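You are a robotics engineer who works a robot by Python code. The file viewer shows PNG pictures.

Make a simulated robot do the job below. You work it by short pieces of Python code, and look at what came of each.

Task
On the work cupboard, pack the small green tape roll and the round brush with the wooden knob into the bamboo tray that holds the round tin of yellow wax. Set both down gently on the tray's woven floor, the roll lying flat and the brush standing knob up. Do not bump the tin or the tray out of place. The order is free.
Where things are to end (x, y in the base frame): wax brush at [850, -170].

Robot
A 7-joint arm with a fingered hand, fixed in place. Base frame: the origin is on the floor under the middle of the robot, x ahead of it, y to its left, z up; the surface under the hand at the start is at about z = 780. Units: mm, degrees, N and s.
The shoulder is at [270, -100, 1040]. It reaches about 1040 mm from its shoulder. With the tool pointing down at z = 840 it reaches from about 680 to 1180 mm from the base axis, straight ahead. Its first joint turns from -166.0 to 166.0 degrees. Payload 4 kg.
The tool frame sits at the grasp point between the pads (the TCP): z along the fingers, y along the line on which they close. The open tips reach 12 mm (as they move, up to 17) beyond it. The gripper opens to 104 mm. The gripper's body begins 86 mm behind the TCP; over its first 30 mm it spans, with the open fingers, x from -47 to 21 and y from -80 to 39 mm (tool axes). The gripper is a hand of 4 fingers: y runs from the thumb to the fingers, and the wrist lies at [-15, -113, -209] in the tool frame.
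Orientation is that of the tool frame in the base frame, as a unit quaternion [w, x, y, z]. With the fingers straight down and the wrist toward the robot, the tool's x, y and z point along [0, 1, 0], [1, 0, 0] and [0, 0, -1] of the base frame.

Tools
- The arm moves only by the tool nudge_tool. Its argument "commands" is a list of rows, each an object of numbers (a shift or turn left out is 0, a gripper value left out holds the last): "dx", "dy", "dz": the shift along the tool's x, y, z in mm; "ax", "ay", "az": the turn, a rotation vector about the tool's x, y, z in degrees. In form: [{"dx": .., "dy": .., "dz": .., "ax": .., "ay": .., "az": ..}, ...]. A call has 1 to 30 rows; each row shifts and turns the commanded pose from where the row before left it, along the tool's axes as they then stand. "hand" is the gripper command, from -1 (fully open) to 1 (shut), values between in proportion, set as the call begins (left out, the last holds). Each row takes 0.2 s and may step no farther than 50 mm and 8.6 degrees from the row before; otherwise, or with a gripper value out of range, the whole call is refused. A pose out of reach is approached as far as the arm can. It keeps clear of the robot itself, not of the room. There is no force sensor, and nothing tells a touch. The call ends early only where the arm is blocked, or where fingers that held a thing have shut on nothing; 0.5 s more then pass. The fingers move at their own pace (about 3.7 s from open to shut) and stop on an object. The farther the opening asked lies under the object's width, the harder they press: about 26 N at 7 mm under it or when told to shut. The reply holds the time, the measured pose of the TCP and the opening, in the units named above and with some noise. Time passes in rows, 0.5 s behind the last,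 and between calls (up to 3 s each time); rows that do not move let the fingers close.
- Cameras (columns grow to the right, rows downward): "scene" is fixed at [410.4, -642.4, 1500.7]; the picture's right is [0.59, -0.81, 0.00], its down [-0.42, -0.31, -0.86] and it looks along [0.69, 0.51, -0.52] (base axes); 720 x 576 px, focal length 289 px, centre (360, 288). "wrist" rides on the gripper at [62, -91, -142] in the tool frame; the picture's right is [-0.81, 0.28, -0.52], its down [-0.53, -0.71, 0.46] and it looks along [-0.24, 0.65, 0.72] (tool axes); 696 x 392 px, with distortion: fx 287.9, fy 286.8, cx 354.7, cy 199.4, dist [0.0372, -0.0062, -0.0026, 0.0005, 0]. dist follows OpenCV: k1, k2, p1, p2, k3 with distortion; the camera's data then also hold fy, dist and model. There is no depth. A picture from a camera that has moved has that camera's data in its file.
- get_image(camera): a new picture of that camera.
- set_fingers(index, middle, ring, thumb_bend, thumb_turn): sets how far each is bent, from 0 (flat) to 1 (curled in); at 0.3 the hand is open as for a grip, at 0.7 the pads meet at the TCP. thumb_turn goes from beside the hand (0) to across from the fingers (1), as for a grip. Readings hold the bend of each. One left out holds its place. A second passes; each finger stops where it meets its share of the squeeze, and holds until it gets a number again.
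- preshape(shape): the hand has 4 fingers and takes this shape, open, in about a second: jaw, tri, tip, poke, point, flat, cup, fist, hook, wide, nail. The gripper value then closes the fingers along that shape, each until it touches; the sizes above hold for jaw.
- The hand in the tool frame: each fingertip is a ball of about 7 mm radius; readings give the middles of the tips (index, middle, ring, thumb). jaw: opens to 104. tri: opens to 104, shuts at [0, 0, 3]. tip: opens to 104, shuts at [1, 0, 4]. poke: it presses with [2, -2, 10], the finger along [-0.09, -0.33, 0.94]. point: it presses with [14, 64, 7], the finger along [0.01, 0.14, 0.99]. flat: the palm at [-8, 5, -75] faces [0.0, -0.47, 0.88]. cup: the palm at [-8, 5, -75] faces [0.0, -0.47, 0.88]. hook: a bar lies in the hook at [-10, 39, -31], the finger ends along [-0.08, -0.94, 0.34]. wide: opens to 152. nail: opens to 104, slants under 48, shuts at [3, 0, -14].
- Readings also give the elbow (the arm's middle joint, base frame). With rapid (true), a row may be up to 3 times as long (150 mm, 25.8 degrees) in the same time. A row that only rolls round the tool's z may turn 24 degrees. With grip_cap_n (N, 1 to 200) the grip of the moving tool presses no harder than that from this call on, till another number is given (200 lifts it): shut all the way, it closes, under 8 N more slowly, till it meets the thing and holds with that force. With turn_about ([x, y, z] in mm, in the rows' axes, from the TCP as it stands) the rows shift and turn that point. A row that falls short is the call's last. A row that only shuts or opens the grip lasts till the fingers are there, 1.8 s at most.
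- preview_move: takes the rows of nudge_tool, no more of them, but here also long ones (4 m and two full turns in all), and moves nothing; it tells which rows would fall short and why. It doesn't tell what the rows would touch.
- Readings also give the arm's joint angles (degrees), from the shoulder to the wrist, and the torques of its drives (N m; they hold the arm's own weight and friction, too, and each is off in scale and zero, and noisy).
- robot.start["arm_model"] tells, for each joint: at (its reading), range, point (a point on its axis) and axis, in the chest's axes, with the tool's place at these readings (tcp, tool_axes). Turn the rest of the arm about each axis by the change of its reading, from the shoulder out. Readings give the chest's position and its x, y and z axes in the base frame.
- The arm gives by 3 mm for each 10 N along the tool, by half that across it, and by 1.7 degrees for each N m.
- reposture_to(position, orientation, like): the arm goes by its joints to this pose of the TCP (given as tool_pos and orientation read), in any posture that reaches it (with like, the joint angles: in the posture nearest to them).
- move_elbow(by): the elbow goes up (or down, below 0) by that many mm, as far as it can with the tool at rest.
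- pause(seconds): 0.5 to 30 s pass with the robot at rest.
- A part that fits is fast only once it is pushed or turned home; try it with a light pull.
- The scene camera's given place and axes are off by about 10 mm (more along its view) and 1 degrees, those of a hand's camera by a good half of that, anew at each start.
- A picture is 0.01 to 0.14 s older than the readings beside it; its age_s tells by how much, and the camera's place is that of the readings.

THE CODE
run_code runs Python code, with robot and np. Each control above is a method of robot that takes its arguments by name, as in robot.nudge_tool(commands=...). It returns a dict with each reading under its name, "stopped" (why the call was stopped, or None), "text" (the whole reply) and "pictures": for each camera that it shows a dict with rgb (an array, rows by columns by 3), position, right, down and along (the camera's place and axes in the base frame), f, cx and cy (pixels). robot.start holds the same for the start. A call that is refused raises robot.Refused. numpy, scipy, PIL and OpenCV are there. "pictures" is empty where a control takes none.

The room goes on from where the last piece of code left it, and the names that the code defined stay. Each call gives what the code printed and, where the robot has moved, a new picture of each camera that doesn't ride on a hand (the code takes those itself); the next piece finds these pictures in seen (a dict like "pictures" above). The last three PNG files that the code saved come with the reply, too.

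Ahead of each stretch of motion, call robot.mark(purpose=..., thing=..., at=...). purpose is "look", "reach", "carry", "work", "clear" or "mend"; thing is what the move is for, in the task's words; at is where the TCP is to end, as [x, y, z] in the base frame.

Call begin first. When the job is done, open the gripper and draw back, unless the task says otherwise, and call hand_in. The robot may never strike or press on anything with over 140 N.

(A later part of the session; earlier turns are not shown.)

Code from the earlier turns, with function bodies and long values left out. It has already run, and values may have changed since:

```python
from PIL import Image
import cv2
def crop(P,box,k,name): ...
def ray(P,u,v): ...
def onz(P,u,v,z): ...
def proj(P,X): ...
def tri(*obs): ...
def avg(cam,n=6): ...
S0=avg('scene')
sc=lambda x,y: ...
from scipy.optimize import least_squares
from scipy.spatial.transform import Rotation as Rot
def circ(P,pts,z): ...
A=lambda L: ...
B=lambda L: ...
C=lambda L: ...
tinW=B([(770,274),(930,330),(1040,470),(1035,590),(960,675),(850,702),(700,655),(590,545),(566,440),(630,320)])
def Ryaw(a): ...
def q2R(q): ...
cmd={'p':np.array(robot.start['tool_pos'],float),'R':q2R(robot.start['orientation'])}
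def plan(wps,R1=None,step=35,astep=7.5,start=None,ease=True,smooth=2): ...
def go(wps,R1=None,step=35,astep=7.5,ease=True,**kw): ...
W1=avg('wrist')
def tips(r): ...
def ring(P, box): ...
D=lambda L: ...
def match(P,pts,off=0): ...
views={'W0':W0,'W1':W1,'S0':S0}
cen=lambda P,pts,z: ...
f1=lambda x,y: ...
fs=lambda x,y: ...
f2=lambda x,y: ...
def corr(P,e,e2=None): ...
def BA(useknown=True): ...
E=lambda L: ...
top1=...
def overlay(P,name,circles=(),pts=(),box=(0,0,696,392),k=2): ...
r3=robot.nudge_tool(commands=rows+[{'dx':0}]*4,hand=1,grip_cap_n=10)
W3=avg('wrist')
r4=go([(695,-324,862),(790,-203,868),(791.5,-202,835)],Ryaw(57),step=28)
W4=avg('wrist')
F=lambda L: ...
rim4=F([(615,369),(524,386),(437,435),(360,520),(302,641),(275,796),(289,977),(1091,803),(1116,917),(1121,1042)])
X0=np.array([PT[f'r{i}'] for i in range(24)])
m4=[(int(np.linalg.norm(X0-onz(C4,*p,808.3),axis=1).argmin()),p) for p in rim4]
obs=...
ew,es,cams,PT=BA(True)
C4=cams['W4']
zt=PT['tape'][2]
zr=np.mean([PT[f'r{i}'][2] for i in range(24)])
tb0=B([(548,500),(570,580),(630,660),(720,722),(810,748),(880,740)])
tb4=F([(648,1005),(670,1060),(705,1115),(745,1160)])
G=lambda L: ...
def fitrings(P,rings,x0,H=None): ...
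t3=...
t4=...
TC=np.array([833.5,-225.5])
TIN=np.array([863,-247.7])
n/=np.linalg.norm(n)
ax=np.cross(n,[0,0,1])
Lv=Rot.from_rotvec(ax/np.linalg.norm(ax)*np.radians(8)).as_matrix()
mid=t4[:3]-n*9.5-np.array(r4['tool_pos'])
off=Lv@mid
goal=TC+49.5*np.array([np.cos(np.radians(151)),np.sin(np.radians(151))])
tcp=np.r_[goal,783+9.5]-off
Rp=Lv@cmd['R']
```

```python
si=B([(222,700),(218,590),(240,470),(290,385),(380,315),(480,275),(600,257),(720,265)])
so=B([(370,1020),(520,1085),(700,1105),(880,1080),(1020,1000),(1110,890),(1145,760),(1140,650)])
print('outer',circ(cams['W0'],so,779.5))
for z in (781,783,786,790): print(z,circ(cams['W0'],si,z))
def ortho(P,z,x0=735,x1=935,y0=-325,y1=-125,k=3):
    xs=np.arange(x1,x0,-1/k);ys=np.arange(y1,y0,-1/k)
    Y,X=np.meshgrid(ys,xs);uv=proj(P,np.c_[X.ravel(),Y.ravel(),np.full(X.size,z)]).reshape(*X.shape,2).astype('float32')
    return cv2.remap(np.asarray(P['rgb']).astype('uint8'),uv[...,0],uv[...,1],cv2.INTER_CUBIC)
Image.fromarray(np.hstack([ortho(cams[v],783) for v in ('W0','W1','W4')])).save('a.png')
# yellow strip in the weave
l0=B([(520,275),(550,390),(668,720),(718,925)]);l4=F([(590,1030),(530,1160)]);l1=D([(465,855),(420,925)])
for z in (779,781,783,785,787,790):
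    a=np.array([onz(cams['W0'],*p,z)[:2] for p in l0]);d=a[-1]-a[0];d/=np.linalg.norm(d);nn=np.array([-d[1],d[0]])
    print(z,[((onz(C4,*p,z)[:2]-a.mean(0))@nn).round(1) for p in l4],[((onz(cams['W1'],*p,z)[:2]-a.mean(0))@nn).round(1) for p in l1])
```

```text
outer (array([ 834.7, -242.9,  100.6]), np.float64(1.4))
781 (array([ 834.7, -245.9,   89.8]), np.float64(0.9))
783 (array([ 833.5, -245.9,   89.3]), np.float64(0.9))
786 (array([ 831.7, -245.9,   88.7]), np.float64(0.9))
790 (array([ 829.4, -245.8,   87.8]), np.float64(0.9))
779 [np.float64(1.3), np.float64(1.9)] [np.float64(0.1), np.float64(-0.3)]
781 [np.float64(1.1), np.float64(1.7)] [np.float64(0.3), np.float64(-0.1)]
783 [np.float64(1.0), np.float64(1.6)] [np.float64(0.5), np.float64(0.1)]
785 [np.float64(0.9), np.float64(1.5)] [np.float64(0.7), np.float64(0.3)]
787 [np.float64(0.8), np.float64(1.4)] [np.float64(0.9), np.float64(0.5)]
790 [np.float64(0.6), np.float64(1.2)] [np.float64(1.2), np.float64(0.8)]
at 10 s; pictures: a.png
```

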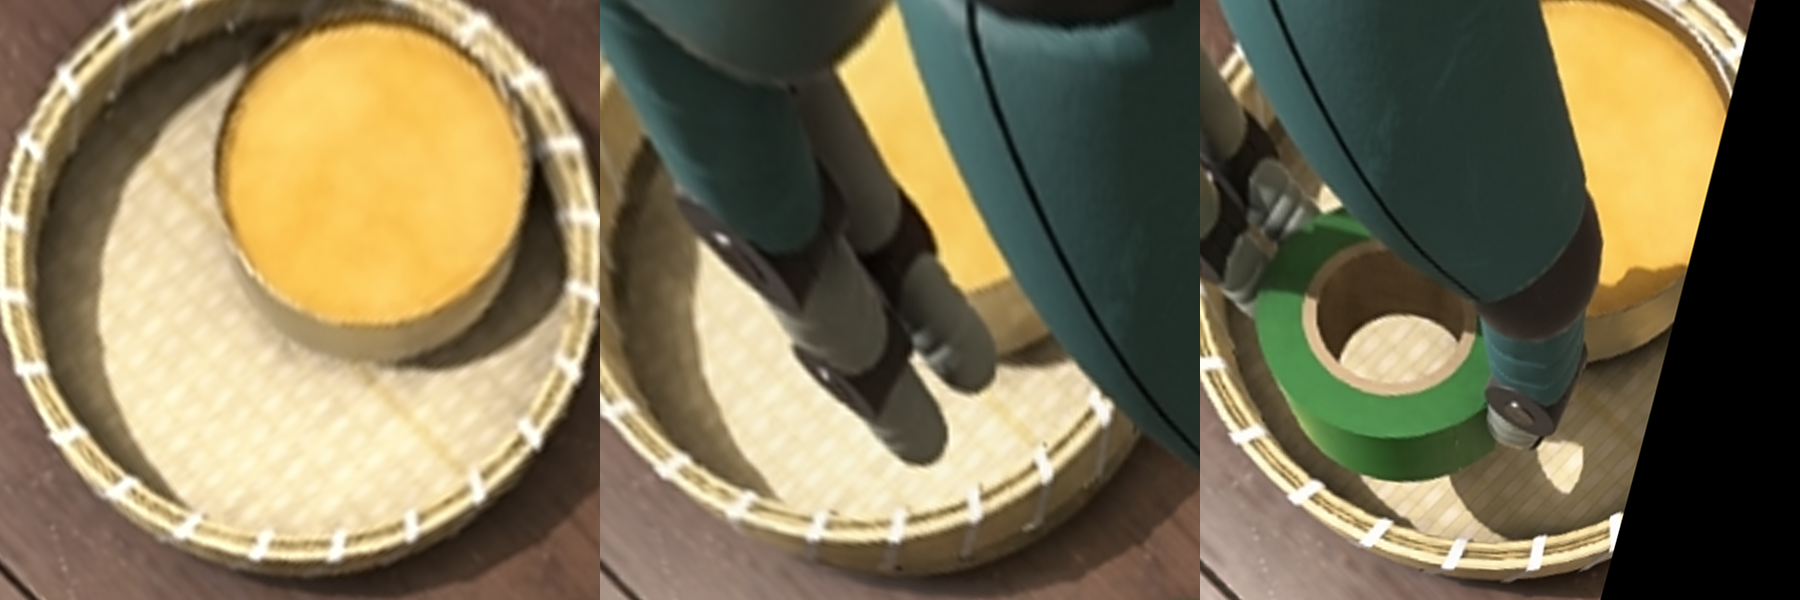

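```python
goal=TC+48*np.array([np.cos(np.radians(149)),np.sin(np.radians(149))])
tcp=np.r_[goal,783+9.5]-off
robot.mark(purpose='carry',thing='small green tape roll',at=tcp.round().tolist())
tg=tcp+[1.5,0.4,-1.0]
ra,ea,_=plan([tg+[0,0,24]],Rp,step=10,astep=5,ease=False)
rb,eb,_=plan([tg+[0,0,6]],step=9,start=ea,ease=False)
rc,ec,_=plan([tg],step=3,start=eb,ease=False)
r5=robot.nudge_tool(commands=ra+rb+rc);cmd.update(ec);print(tcp,r5['text'])
W5=avg('wrist');C5=corr(W5,ew)
overlay(C5,'a.png',[(*TC,807.6,91.1),(*TIN,805,49.4),(*goal,802,31.4),(*goal,783,31.4)],tips(r5),box=(230,130,500,392),k=4)
crop(W5,(290,200,400,320),9,'b.png')
```

```text
[ 794.5823523  -199.62649987  796.74375438] time: 11.3
tool_pos: [796.1, -199.0, 798.3]
orientation: [0.069, 0.282, 0.957, -0.015]
width: 53.1
shape: tri
bend: [0.5, 0.5, 1.0, 0.5, 1.0]
fingertips: [[9.1, 32.9, 4.1], [-9.5, 33.7, 3.8], [-25.0, -4.9, -65.2], [0.7, -35.8, 2.7]]
joint angles: [36.5, 41.3, 17.2, 117.2, 71.0, 26.3, -150.4]
joint torques: [-1.1, -21.37, 2.69, -5.17, 0.25, 0.51, 0.01]
elbow: [522.1, -272.1, 1332.5]
joints allow a turn about the tool's z of: [10.0, -170.0]
chest position: [271.9, -1.2, 1037.4]
chest axes: [[1.0, 0.0, -0.0017], [0.0, 1.0, 0.0014], [0.0017, -0.0014, 1.0]]
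at 11 s; pictures: scene, a.png, b.png
```

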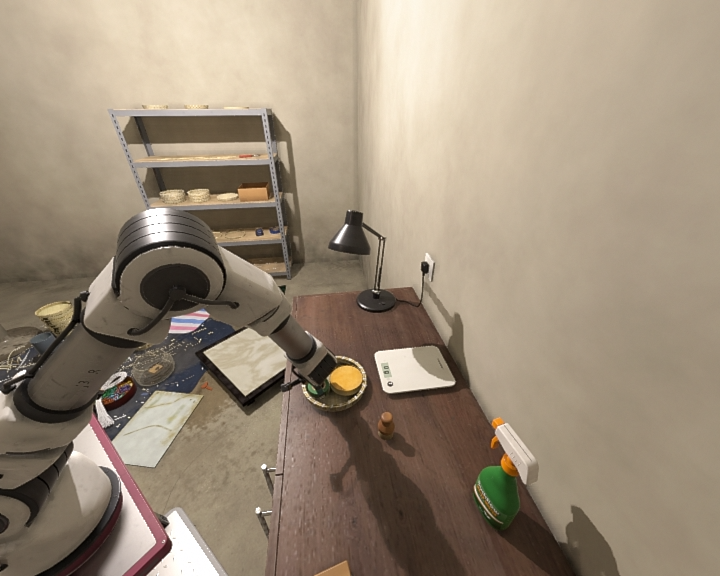

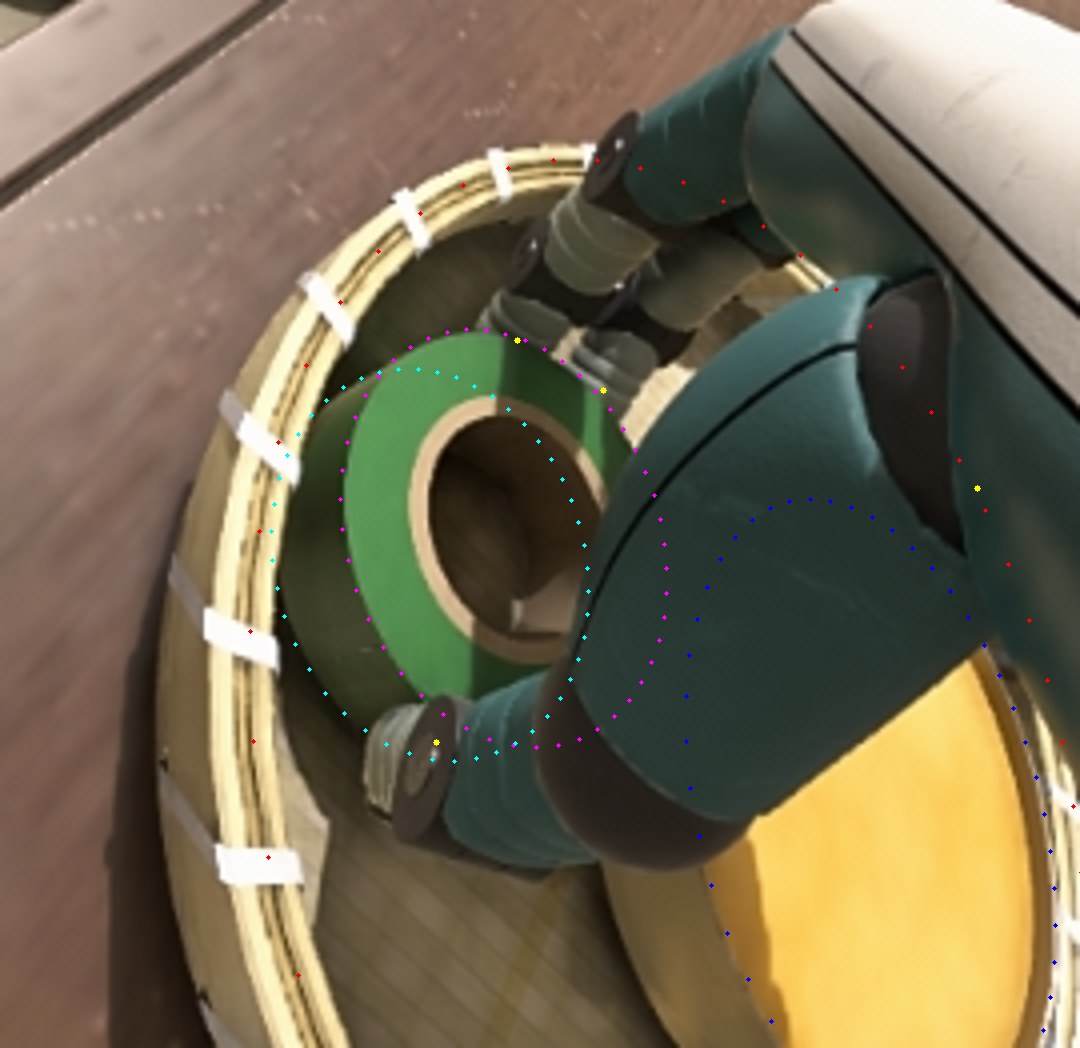

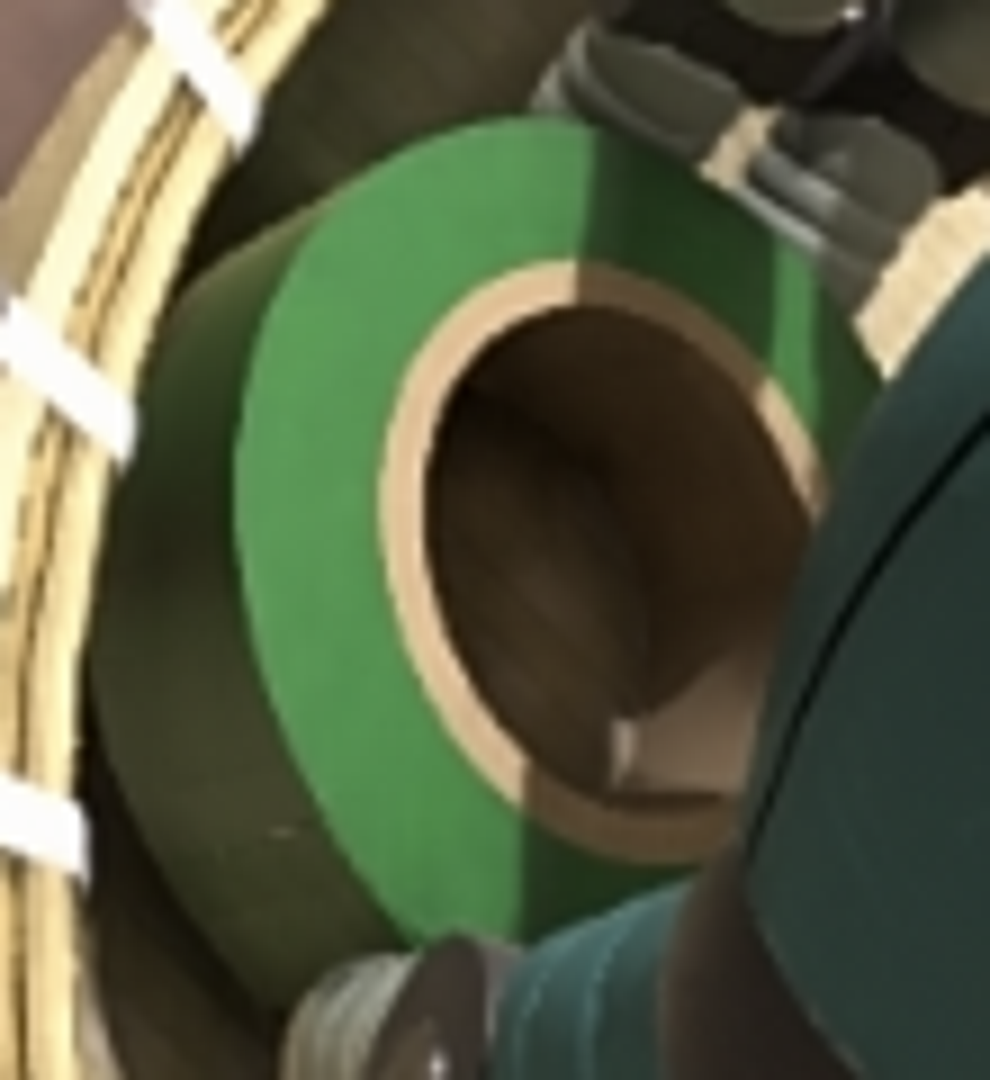

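```python
S5=avg('scene');CS=corr(S5,es);CW0=cams['W0']
bb=A([(800,247),(760,280),(738,340),(760,410),(810,455),(860,468)])
fe=A([(930,178),(860,195),(805,255),(795,330),(830,410),(900,448),(980,430),(1030,375)])
kn=A([(1010,165),(1075,195),(1102,260),(1070,330),(960,182)])
print(circ(CW0,bb,779.5))
for z in (800,805,810): print('fe',z,circ(CW0,fe,z))
for z in (835,840,845,850): print('kn',z,circ(CW0,kn,z))
print(tri((CW0,*A([(1017,252)])[0]),(cams['S0'],*C([(648,722)])[0])))
for z in (840,845,850): print(z,onz(CS,386.3,416.2,z),onz(CS,*C([(648,722)])[0],z))
crop(S5,(366,402,406,447),20,'a.png');crop(S0,(341,406,381,451),20,'b.png')
crop(W1,(390,350,510,392),9,'c.png')
```

```text
(array([ 753.9, -386.7,   19.3]), np.float64(0.6))
fe 800 (array([ 757.4, -389.6,   22.6]), np.float64(0.9))
fe 805 (array([ 755.2, -387.7,   22.3]), np.float64(0.9))
fe 810 (array([ 753.1, -385.9,   22.1]), np.float64(0.8))
kn 835 (array([ 759.3, -389.7,   14.6]), np.float64(0.5))
kn 840 (array([ 756.9, -387.7,   14.4]), np.float64(0.5))
kn 845 (array([ 754.5, -385.6,   14.2]), np.float64(0.5))
kn 850 (array([ 752.1, -383.6,   14. ]), np.float64(0.5))
(array([ 754. , -384.3,  846.9]), [0.6, 0.6])
840 [ 804.74706925 -426.46167072  840.        ] [ 758.42180695 -381.40607758  840.        ]
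845 [ 801.71463049 -428.13746279  845.        ] [ 755.74848923 -383.431148    845.        ]
850 [ 798.68219174 -429.81325486  850.        ] [ 753.07517151 -385.45621842  850.        ]
at 11 s; pictures: a.png, b.png, c.png
```

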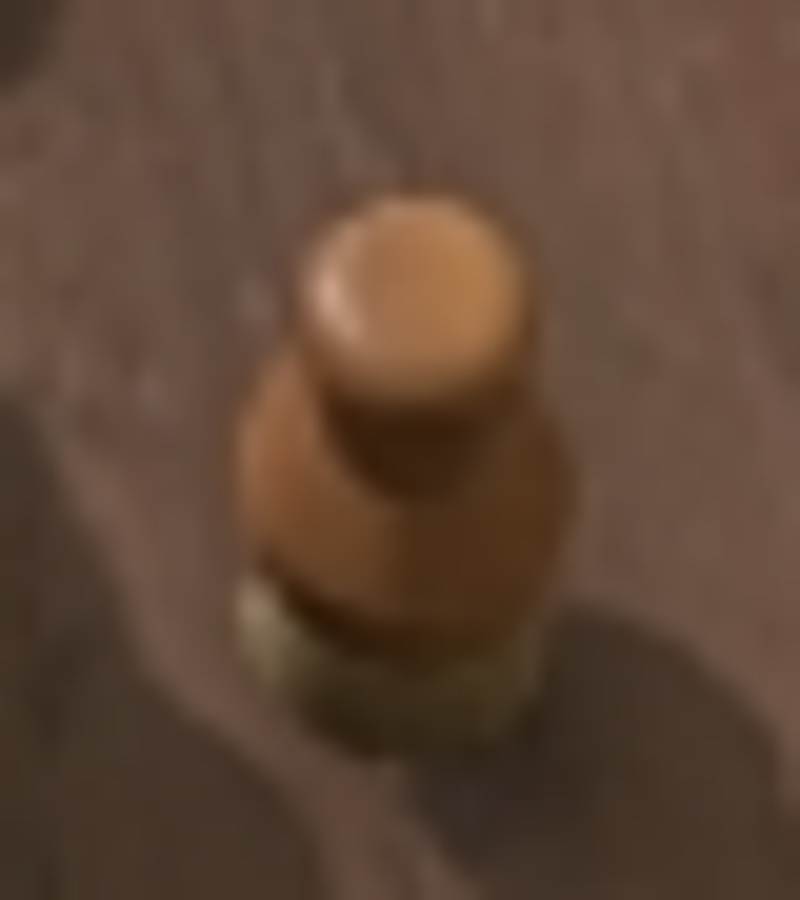

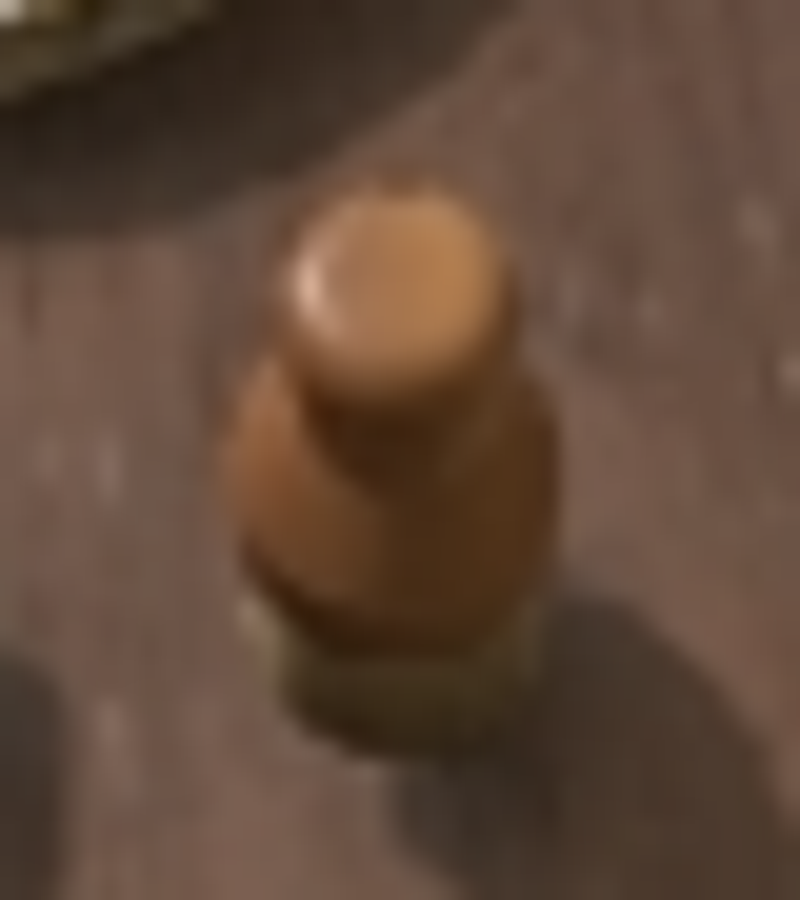

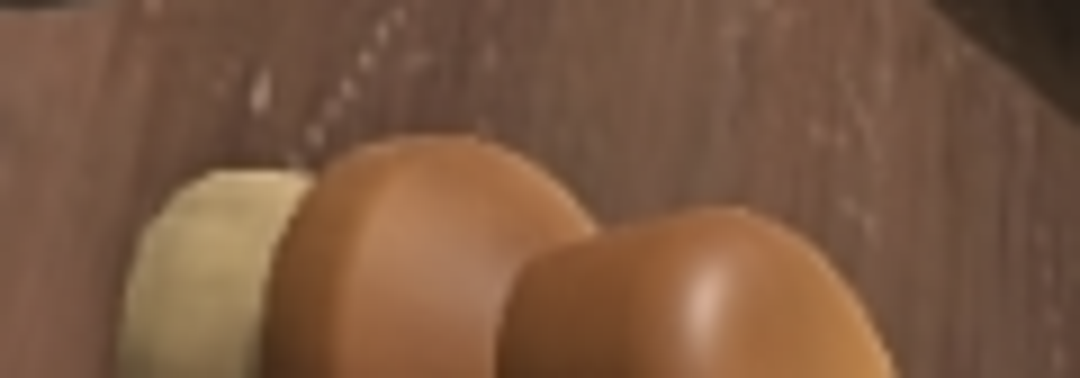

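```python
robot.mark(purpose='clear',thing='small green tape roll',at=[795,-199,797])
rows,end,_=plan([cmd['p']+[-0.5,0,-1]])
r6=robot.nudge_tool(commands=rows+[{'dx':0}]*2,hand=-0.36);cmd.update(end);print(r6['text'])
W6=avg('wrist',3)
overlay(corr(W6,ew),'a.png',[(*TC,807.6,91.1),(*TIN,805,49.4),(*goal,802,31.4)],tips(r6),box=(230,130,500,392),k=4)
if r6['width']>66:
    robot.mark(purpose='reach',thing='round brush with the wooden knob',at=[800,-430,842])
    r7=go([(792,-198,885),(800,-400,905),(801,-429.5,880)],Ryaw(42),step=35)
    W7=avg('wrist');S7=avg('scene')
    overlay(corr(W7,ew),'b.png',[(800,-430,779.5,19.3),(800,-430,808,22.2),(800,-430,845,14.2)],tips(r7))
    crop(S7,(280,330,420,470),7,'c.png')
```

```text
time: 12.4
tool_pos: [796.1, -199.8, 796.4]
orientation: [0.07, 0.282, 0.957, -0.014]
width: 71.1
shape: tri
bend: [0.43, 0.42, 0.97, 0.43, 0.99]
fingertips: [[8.8, 42.9, 4.3], [-8.9, 42.8, 3.9], [-25.4, -7.1, -57.2], [0.1, -43.6, 2.6]]
joint angles: [36.6, 41.5, 17.3, 117.2, 71.1, 26.2, -150.8]
joint torques: [-0.84, -23.36, 2.65, -5.09, 0.21, 0.71, 0.06]
elbow: [523.0, -274.5, 1333.3]
joints allow a turn about the tool's z of: [10.0, -170.0]
chest position: [272.0, -1.2, 1037.3]
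chest axes: [[1.0, 0.0, -0.0018], [0.0, 1.0, 0.0014], [0.0018, -0.0014, 1.0]]
time: 15.1
tool_pos: [800.0, -428.3, 882.7]
orientation: [0.0, 0.406, 0.914, 0.002]
width: 71.4
shape: tri
bend: [0.43, 0.42, 0.95, 0.42, 0.99]
fingertips: [[8.8, 42.9, 4.3], [-8.9, 42.8, 3.9], [-25.5, -7.5, -56.3], [0.1, -43.6, 2.6]]
joint angles: [42.1, 42.4, -0.6, 91.5, 48.9, 53.7, -117.4]
joint torques: [-0.74, -27.04, 0.55, -7.75, 0.62, 0.41, -0.01]
elbow: [506.9, -311.6, 1324.3]
joints allow a turn about the tool's z of: [360.0, -130.0]
chest position: [272.0, -1.6, 1037.3]
chest axes: [[1.0, 0.0001, -0.0018], [0.0, 1.0, 0.0019], [0.0018, -0.0019, 1.0]]
at 15 s; pictures: scene, a.png, b.png, c.png
```

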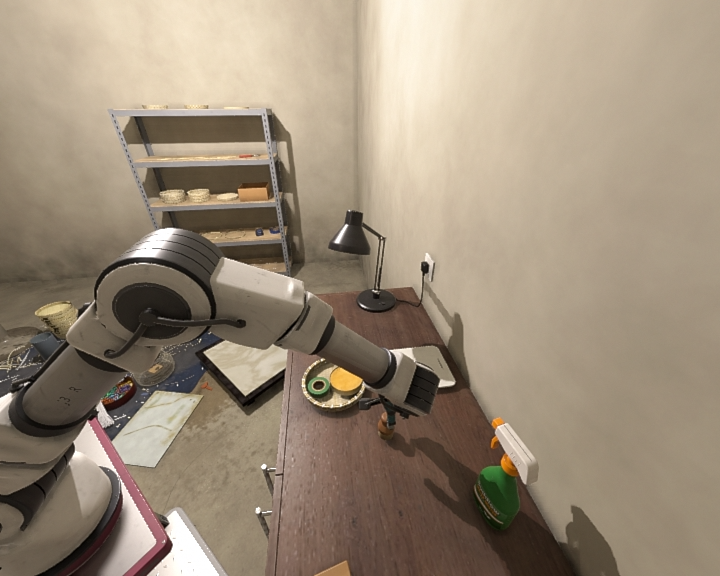

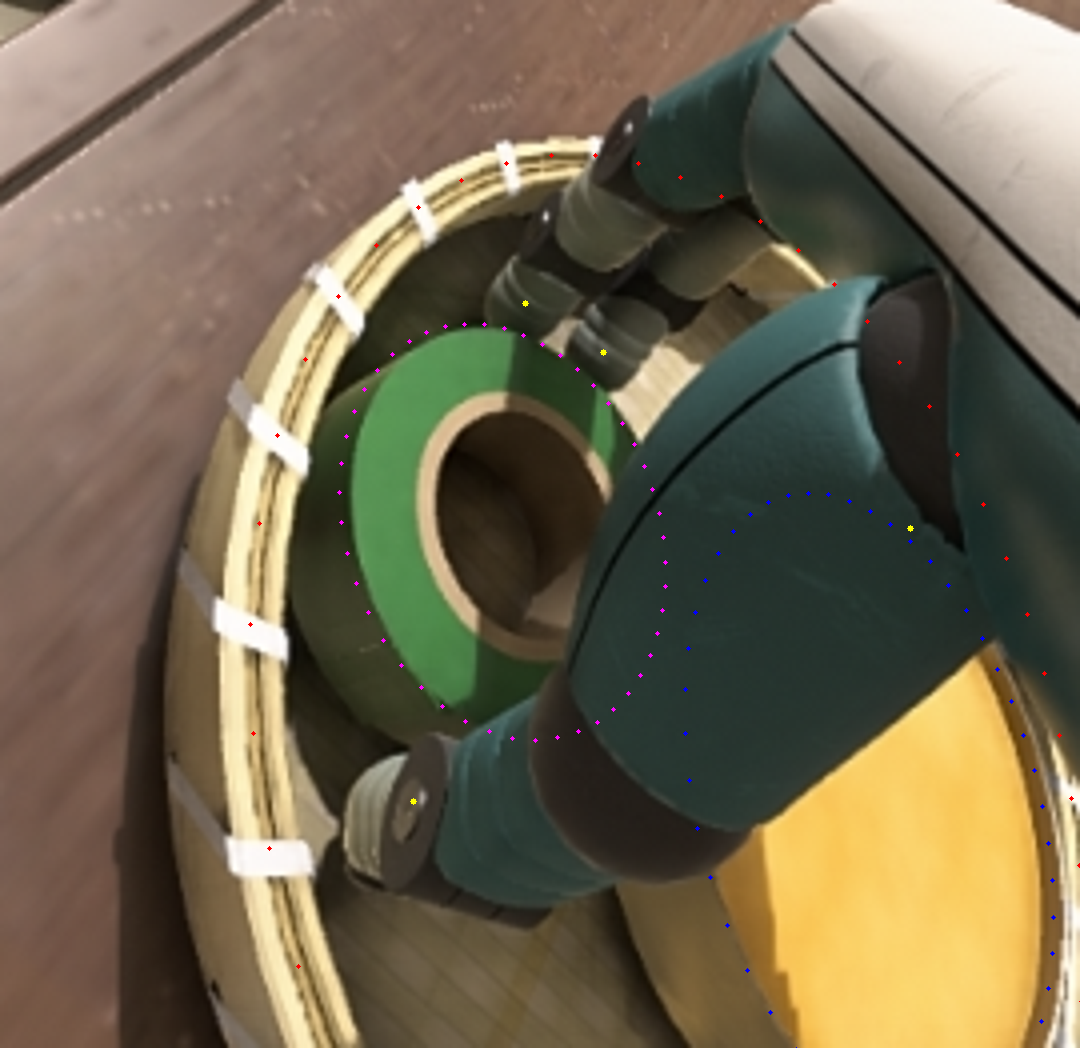

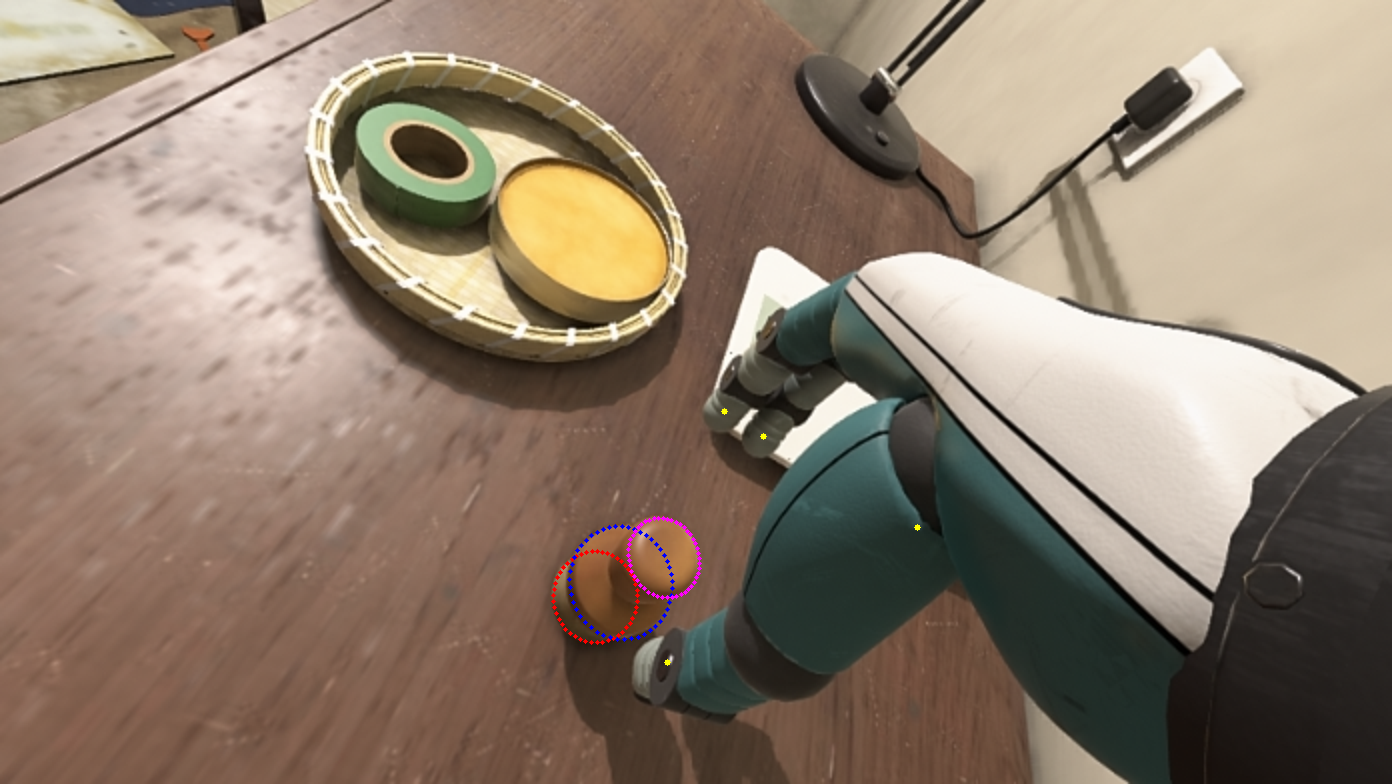

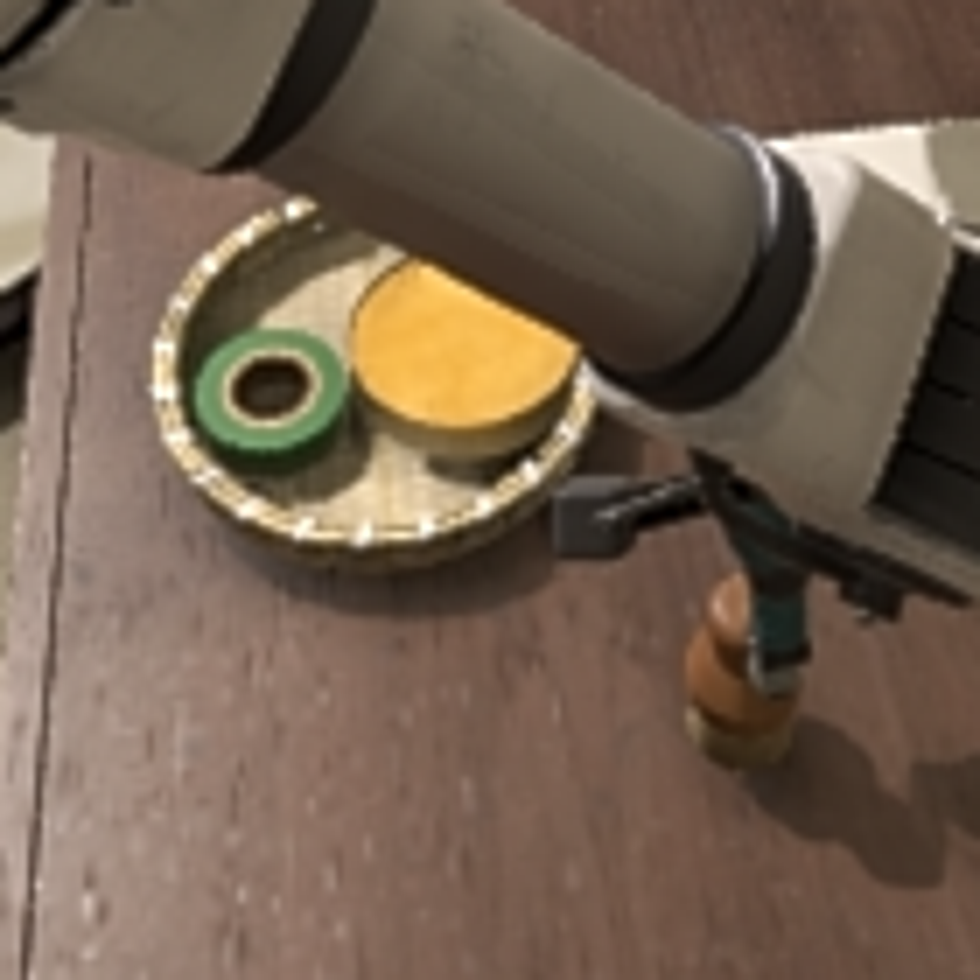

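```python
C7=corr(W7,ew)
crop(W7,(265,245,365,335),10,'a.png')
overlay(C7,'b.png',[(*TC,807.6,91.1),(*TIN,805,49.4),(*goal,802,31.4),(849,-171,783,19.3),(849,-171,811,22.2)],box=(140,15,360,195),k=6)
overlay(cams['W1'],'c.png',[(800,-430,779.5,19.3),(800,-430,803,22.2),(800,-430,811,22.2),(800,-430,826,11),(800,-430,845,14.2)],box=(390,350,510,392),k=10)
```

```text
at 15 s; pictures: a.png, b.png, c.png
```

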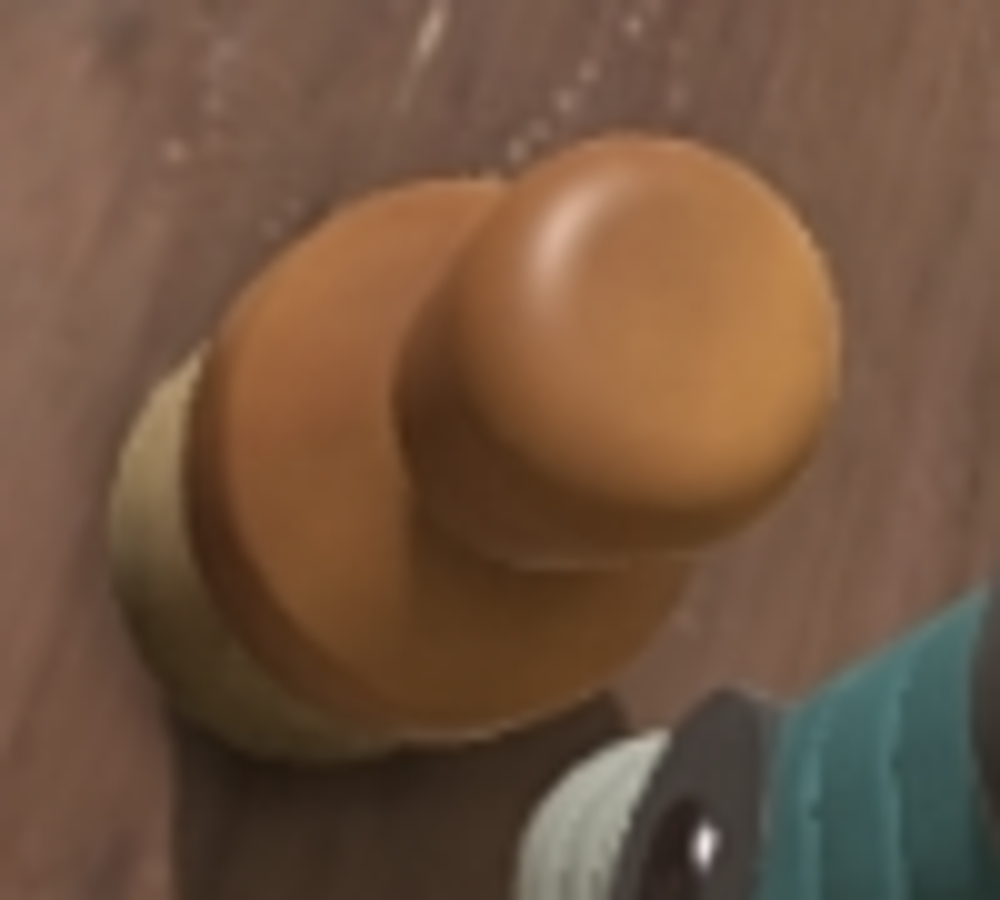

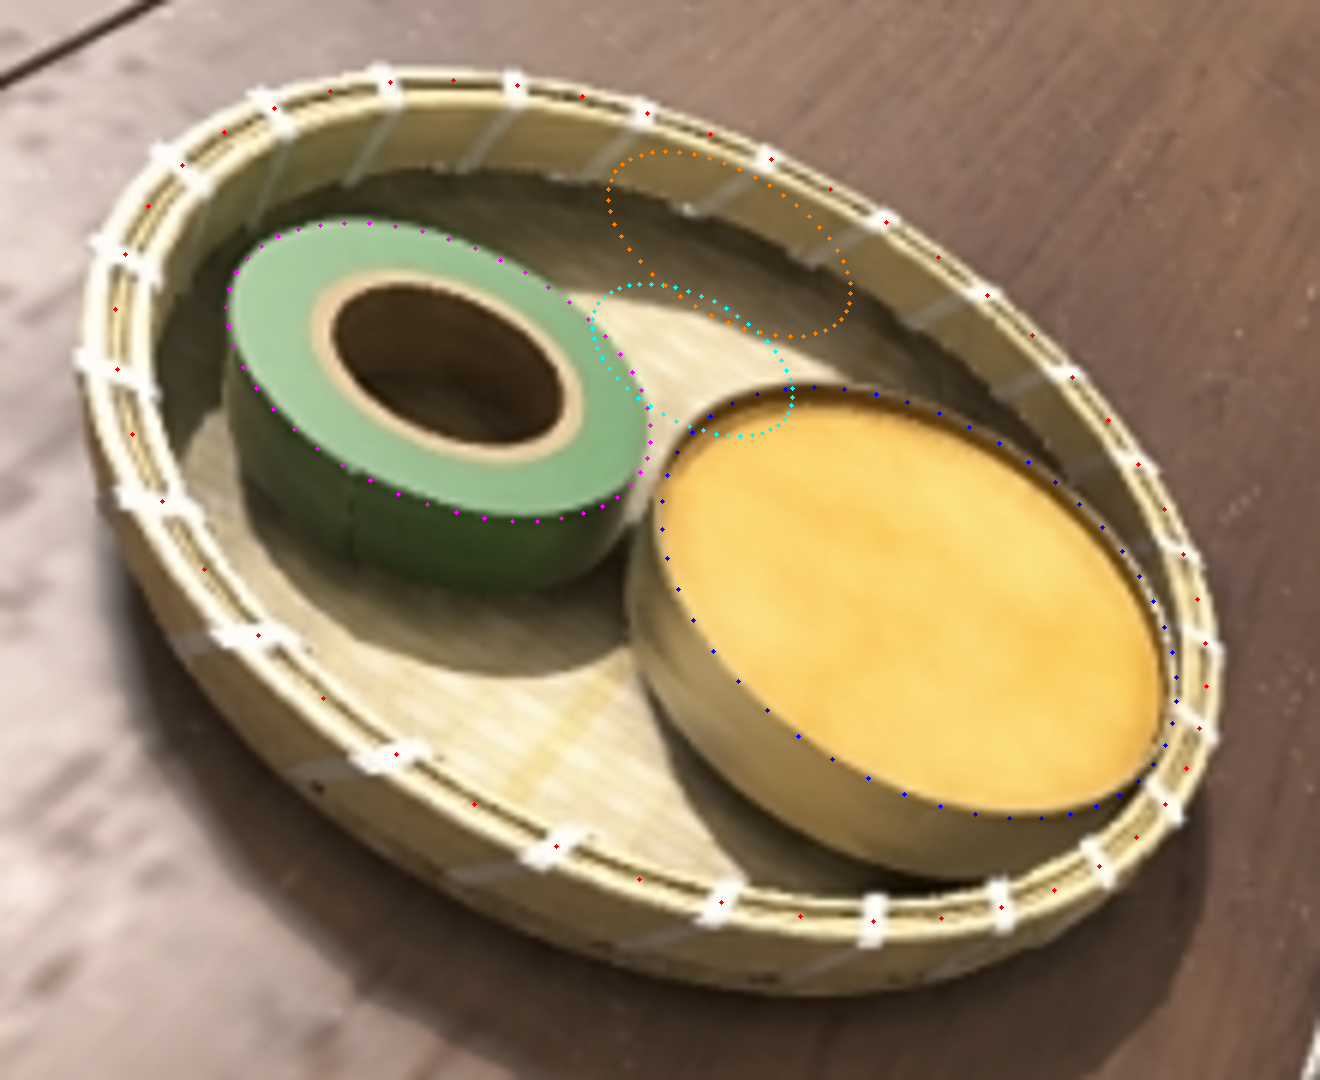

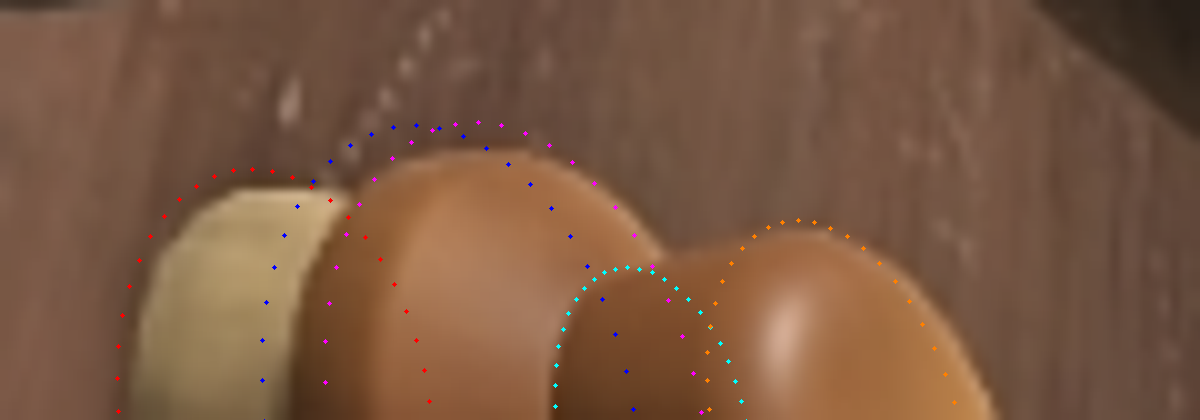

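```python
robot.mark(purpose='reach',thing='round brush with the wooden knob',at=[800,-430,840])
r8=go([(802.2,-431.2,837.8)],step=16,hand=0.0)
W8=avg('wrist',3)
BC=lambda x,y,dz=0:[(x,y,779.5+dz,19.3),(x,y,808+dz,22),(x,y,845+dz,14.2)]
overlay(corr(W8,ew),'a.png',BC(800,-430),tips(r8),box=(270,170,450,350),k=5)
```

```text
time: 16.3
tool_pos: [800.5, -429.3, 840.2]
orientation: [0.0, 0.406, 0.914, 0.002]
width: 52.3
shape: tri
bend: [0.5, 0.51, 0.95, 0.5, 1.0]
fingertips: [[8.8, 32.9, 4.4], [-9.6, 33.7, 2.8], [-25.5, -7.5, -56.3], [-0.7, -33.4, 3.2]]
joint angles: [43.0, 46.3, 0.8, 91.6, 50.3, 50.5, -120.7]
joint torques: [-0.51, -27.37, 1.17, -7.68, 0.58, 0.47, 0.0]
elbow: [515.9, -328.9, 1302.7]
joints allow a turn about the tool's z of: [360.0, -130.0]
chest position: [272.0, -1.7, 1037.3]
chest axes: [[1.0, 0.0, -0.0018], [0.0, 1.0, 0.0019], [0.0018, -0.0019, 1.0]]
at 16 s; pictures: scene, a.png
```

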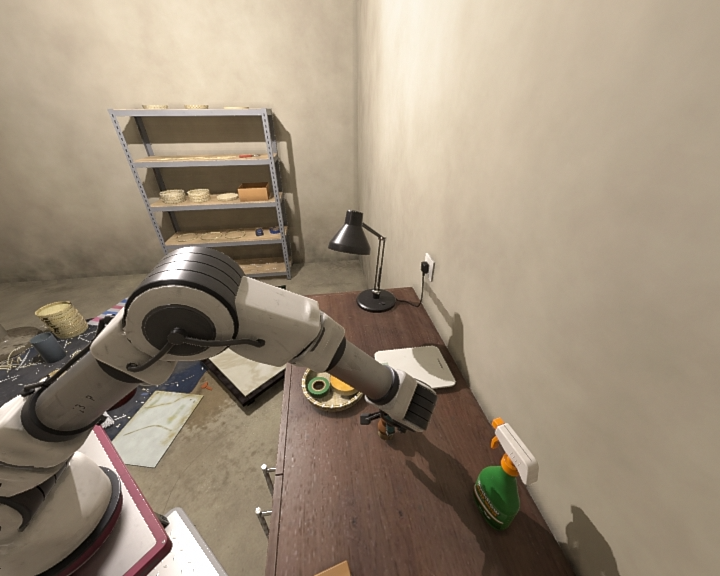

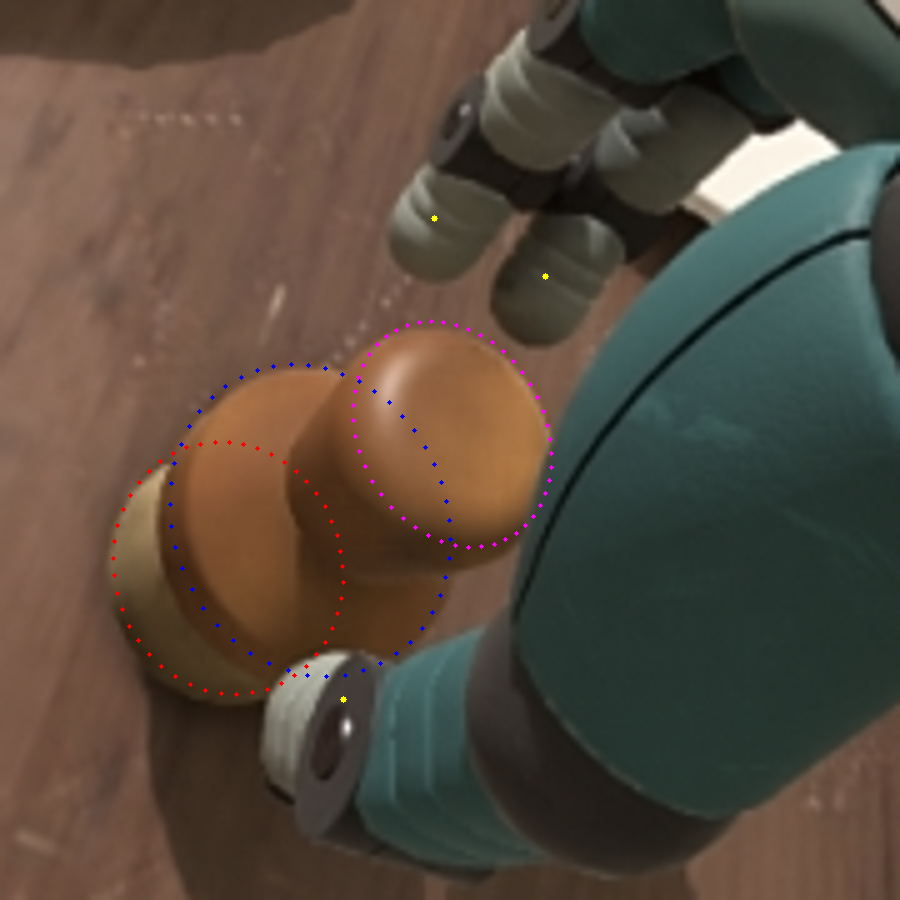

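```python
robot.mark(purpose='reach',thing='round brush with the wooden knob',at=[800,-430,840])
r9=robot.nudge_tool(commands=[{'dx':0}],hand=1,grip_cap_n=8);print(r9['text'])
W9=avg('wrist',4)
overlay(corr(W9,ew),'a.png',BC(800,-430),tips(r9),box=(270,170,450,350),k=5)
```

```text
time: 18.4
tool_pos: [800.5, -429.3, 840.4]
orientation: [0.0, 0.406, 0.914, 0.002]
width: 18.7
shape: tri
bend: [0.63, 0.65, 0.98, 0.61, 1.0]
fingertips: [[8.5, 14.9, 4.2], [-8.9, 14.0, 3.2], [-25.5, -8.0, -60.7], [-0.4, -19.5, 3.3]]
joint angles: [43.0, 46.3, 0.8, 91.6, 50.3, 50.5, -120.7]
joint torques: [-1.05, -27.7, 0.98, -7.55, 0.5, 0.53, 0.05]
elbow: [515.9, -328.9, 1302.7]
joints allow a turn about the tool's z of: [360.0, -130.0]
chest position: [272.0, -1.7, 1037.3]
chest axes: [[1.0, 0.0, -0.0018], [0.0, 1.0, 0.0019], [0.0018, -0.0019, 1.0]]
at 18 s; pictures: scene, a.png
```

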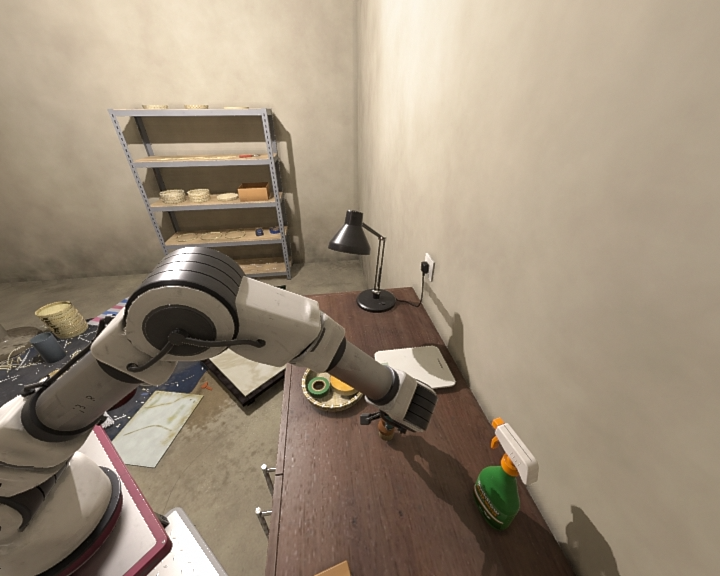

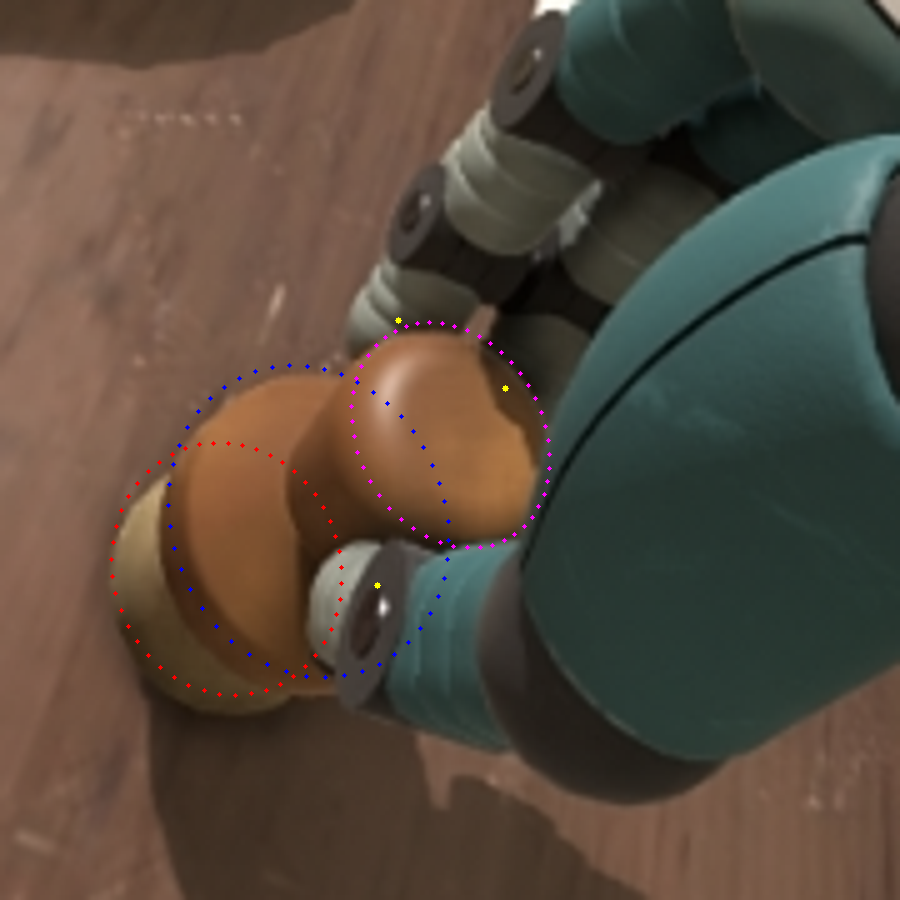

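```python
robot.mark(purpose='carry',thing='round brush with the wooden knob',at=[851,-170,844])
r10=go([(803,-429,908),(851,-180,915),(852,-169.5,880)],step=32)
W10=avg('wrist');S10=avg('scene');C10=corr(W10,ew)
tp=np.array(r10['tool_pos'])
overlay(C10,'a.png',BC(tp[0]-1.7,tp[1]-1.7,tp[2]-840.4)+[(*TC,807.6,91.1),(*TIN,805,49.4)],tips(r10),box=(200,150,460,392),k=4)
crop(W10,(280,220,390,325),9,'b.png')
overlay(corr(S10,es),'c.png',BC(tp[0]-1.7,tp[1]-1.7,tp[2]-840.4),box=(290,325,380,415),k=10)
```

```text
time: 21.5
tool_pos: [851.5, -168.6, 881.9]
orientation: [0.0, 0.406, 0.914, 0.002]
width: 18.5
shape: tri
bend: [0.63, 0.65, 1.0, 0.61, 1.0]
fingertips: [[8.5, 14.9, 4.2], [-8.9, 14.0, 3.2], [-25.6, -5.6, -65.3], [-0.4, -19.5, 3.3]]
joint angles: [23.7, 34.1, 8.5, 109.2, 60.8, 30.9, -111.6]
joint torques: [-0.73, -23.55, 1.93, -6.98, 0.49, 0.37, 0.02]
elbow: [518.7, -200.9, 1367.7]
joints allow a turn about the tool's z of: [30.0, -170.0]
chest position: [272.0, -1.0, 1037.3]
chest axes: [[1.0, 0.0001, -0.0018], [-0.0001, 1.0, 0.0012], [0.0018, -0.0012, 1.0]]
at 21 s; pictures: scene, a.png, b.png, c.png
```

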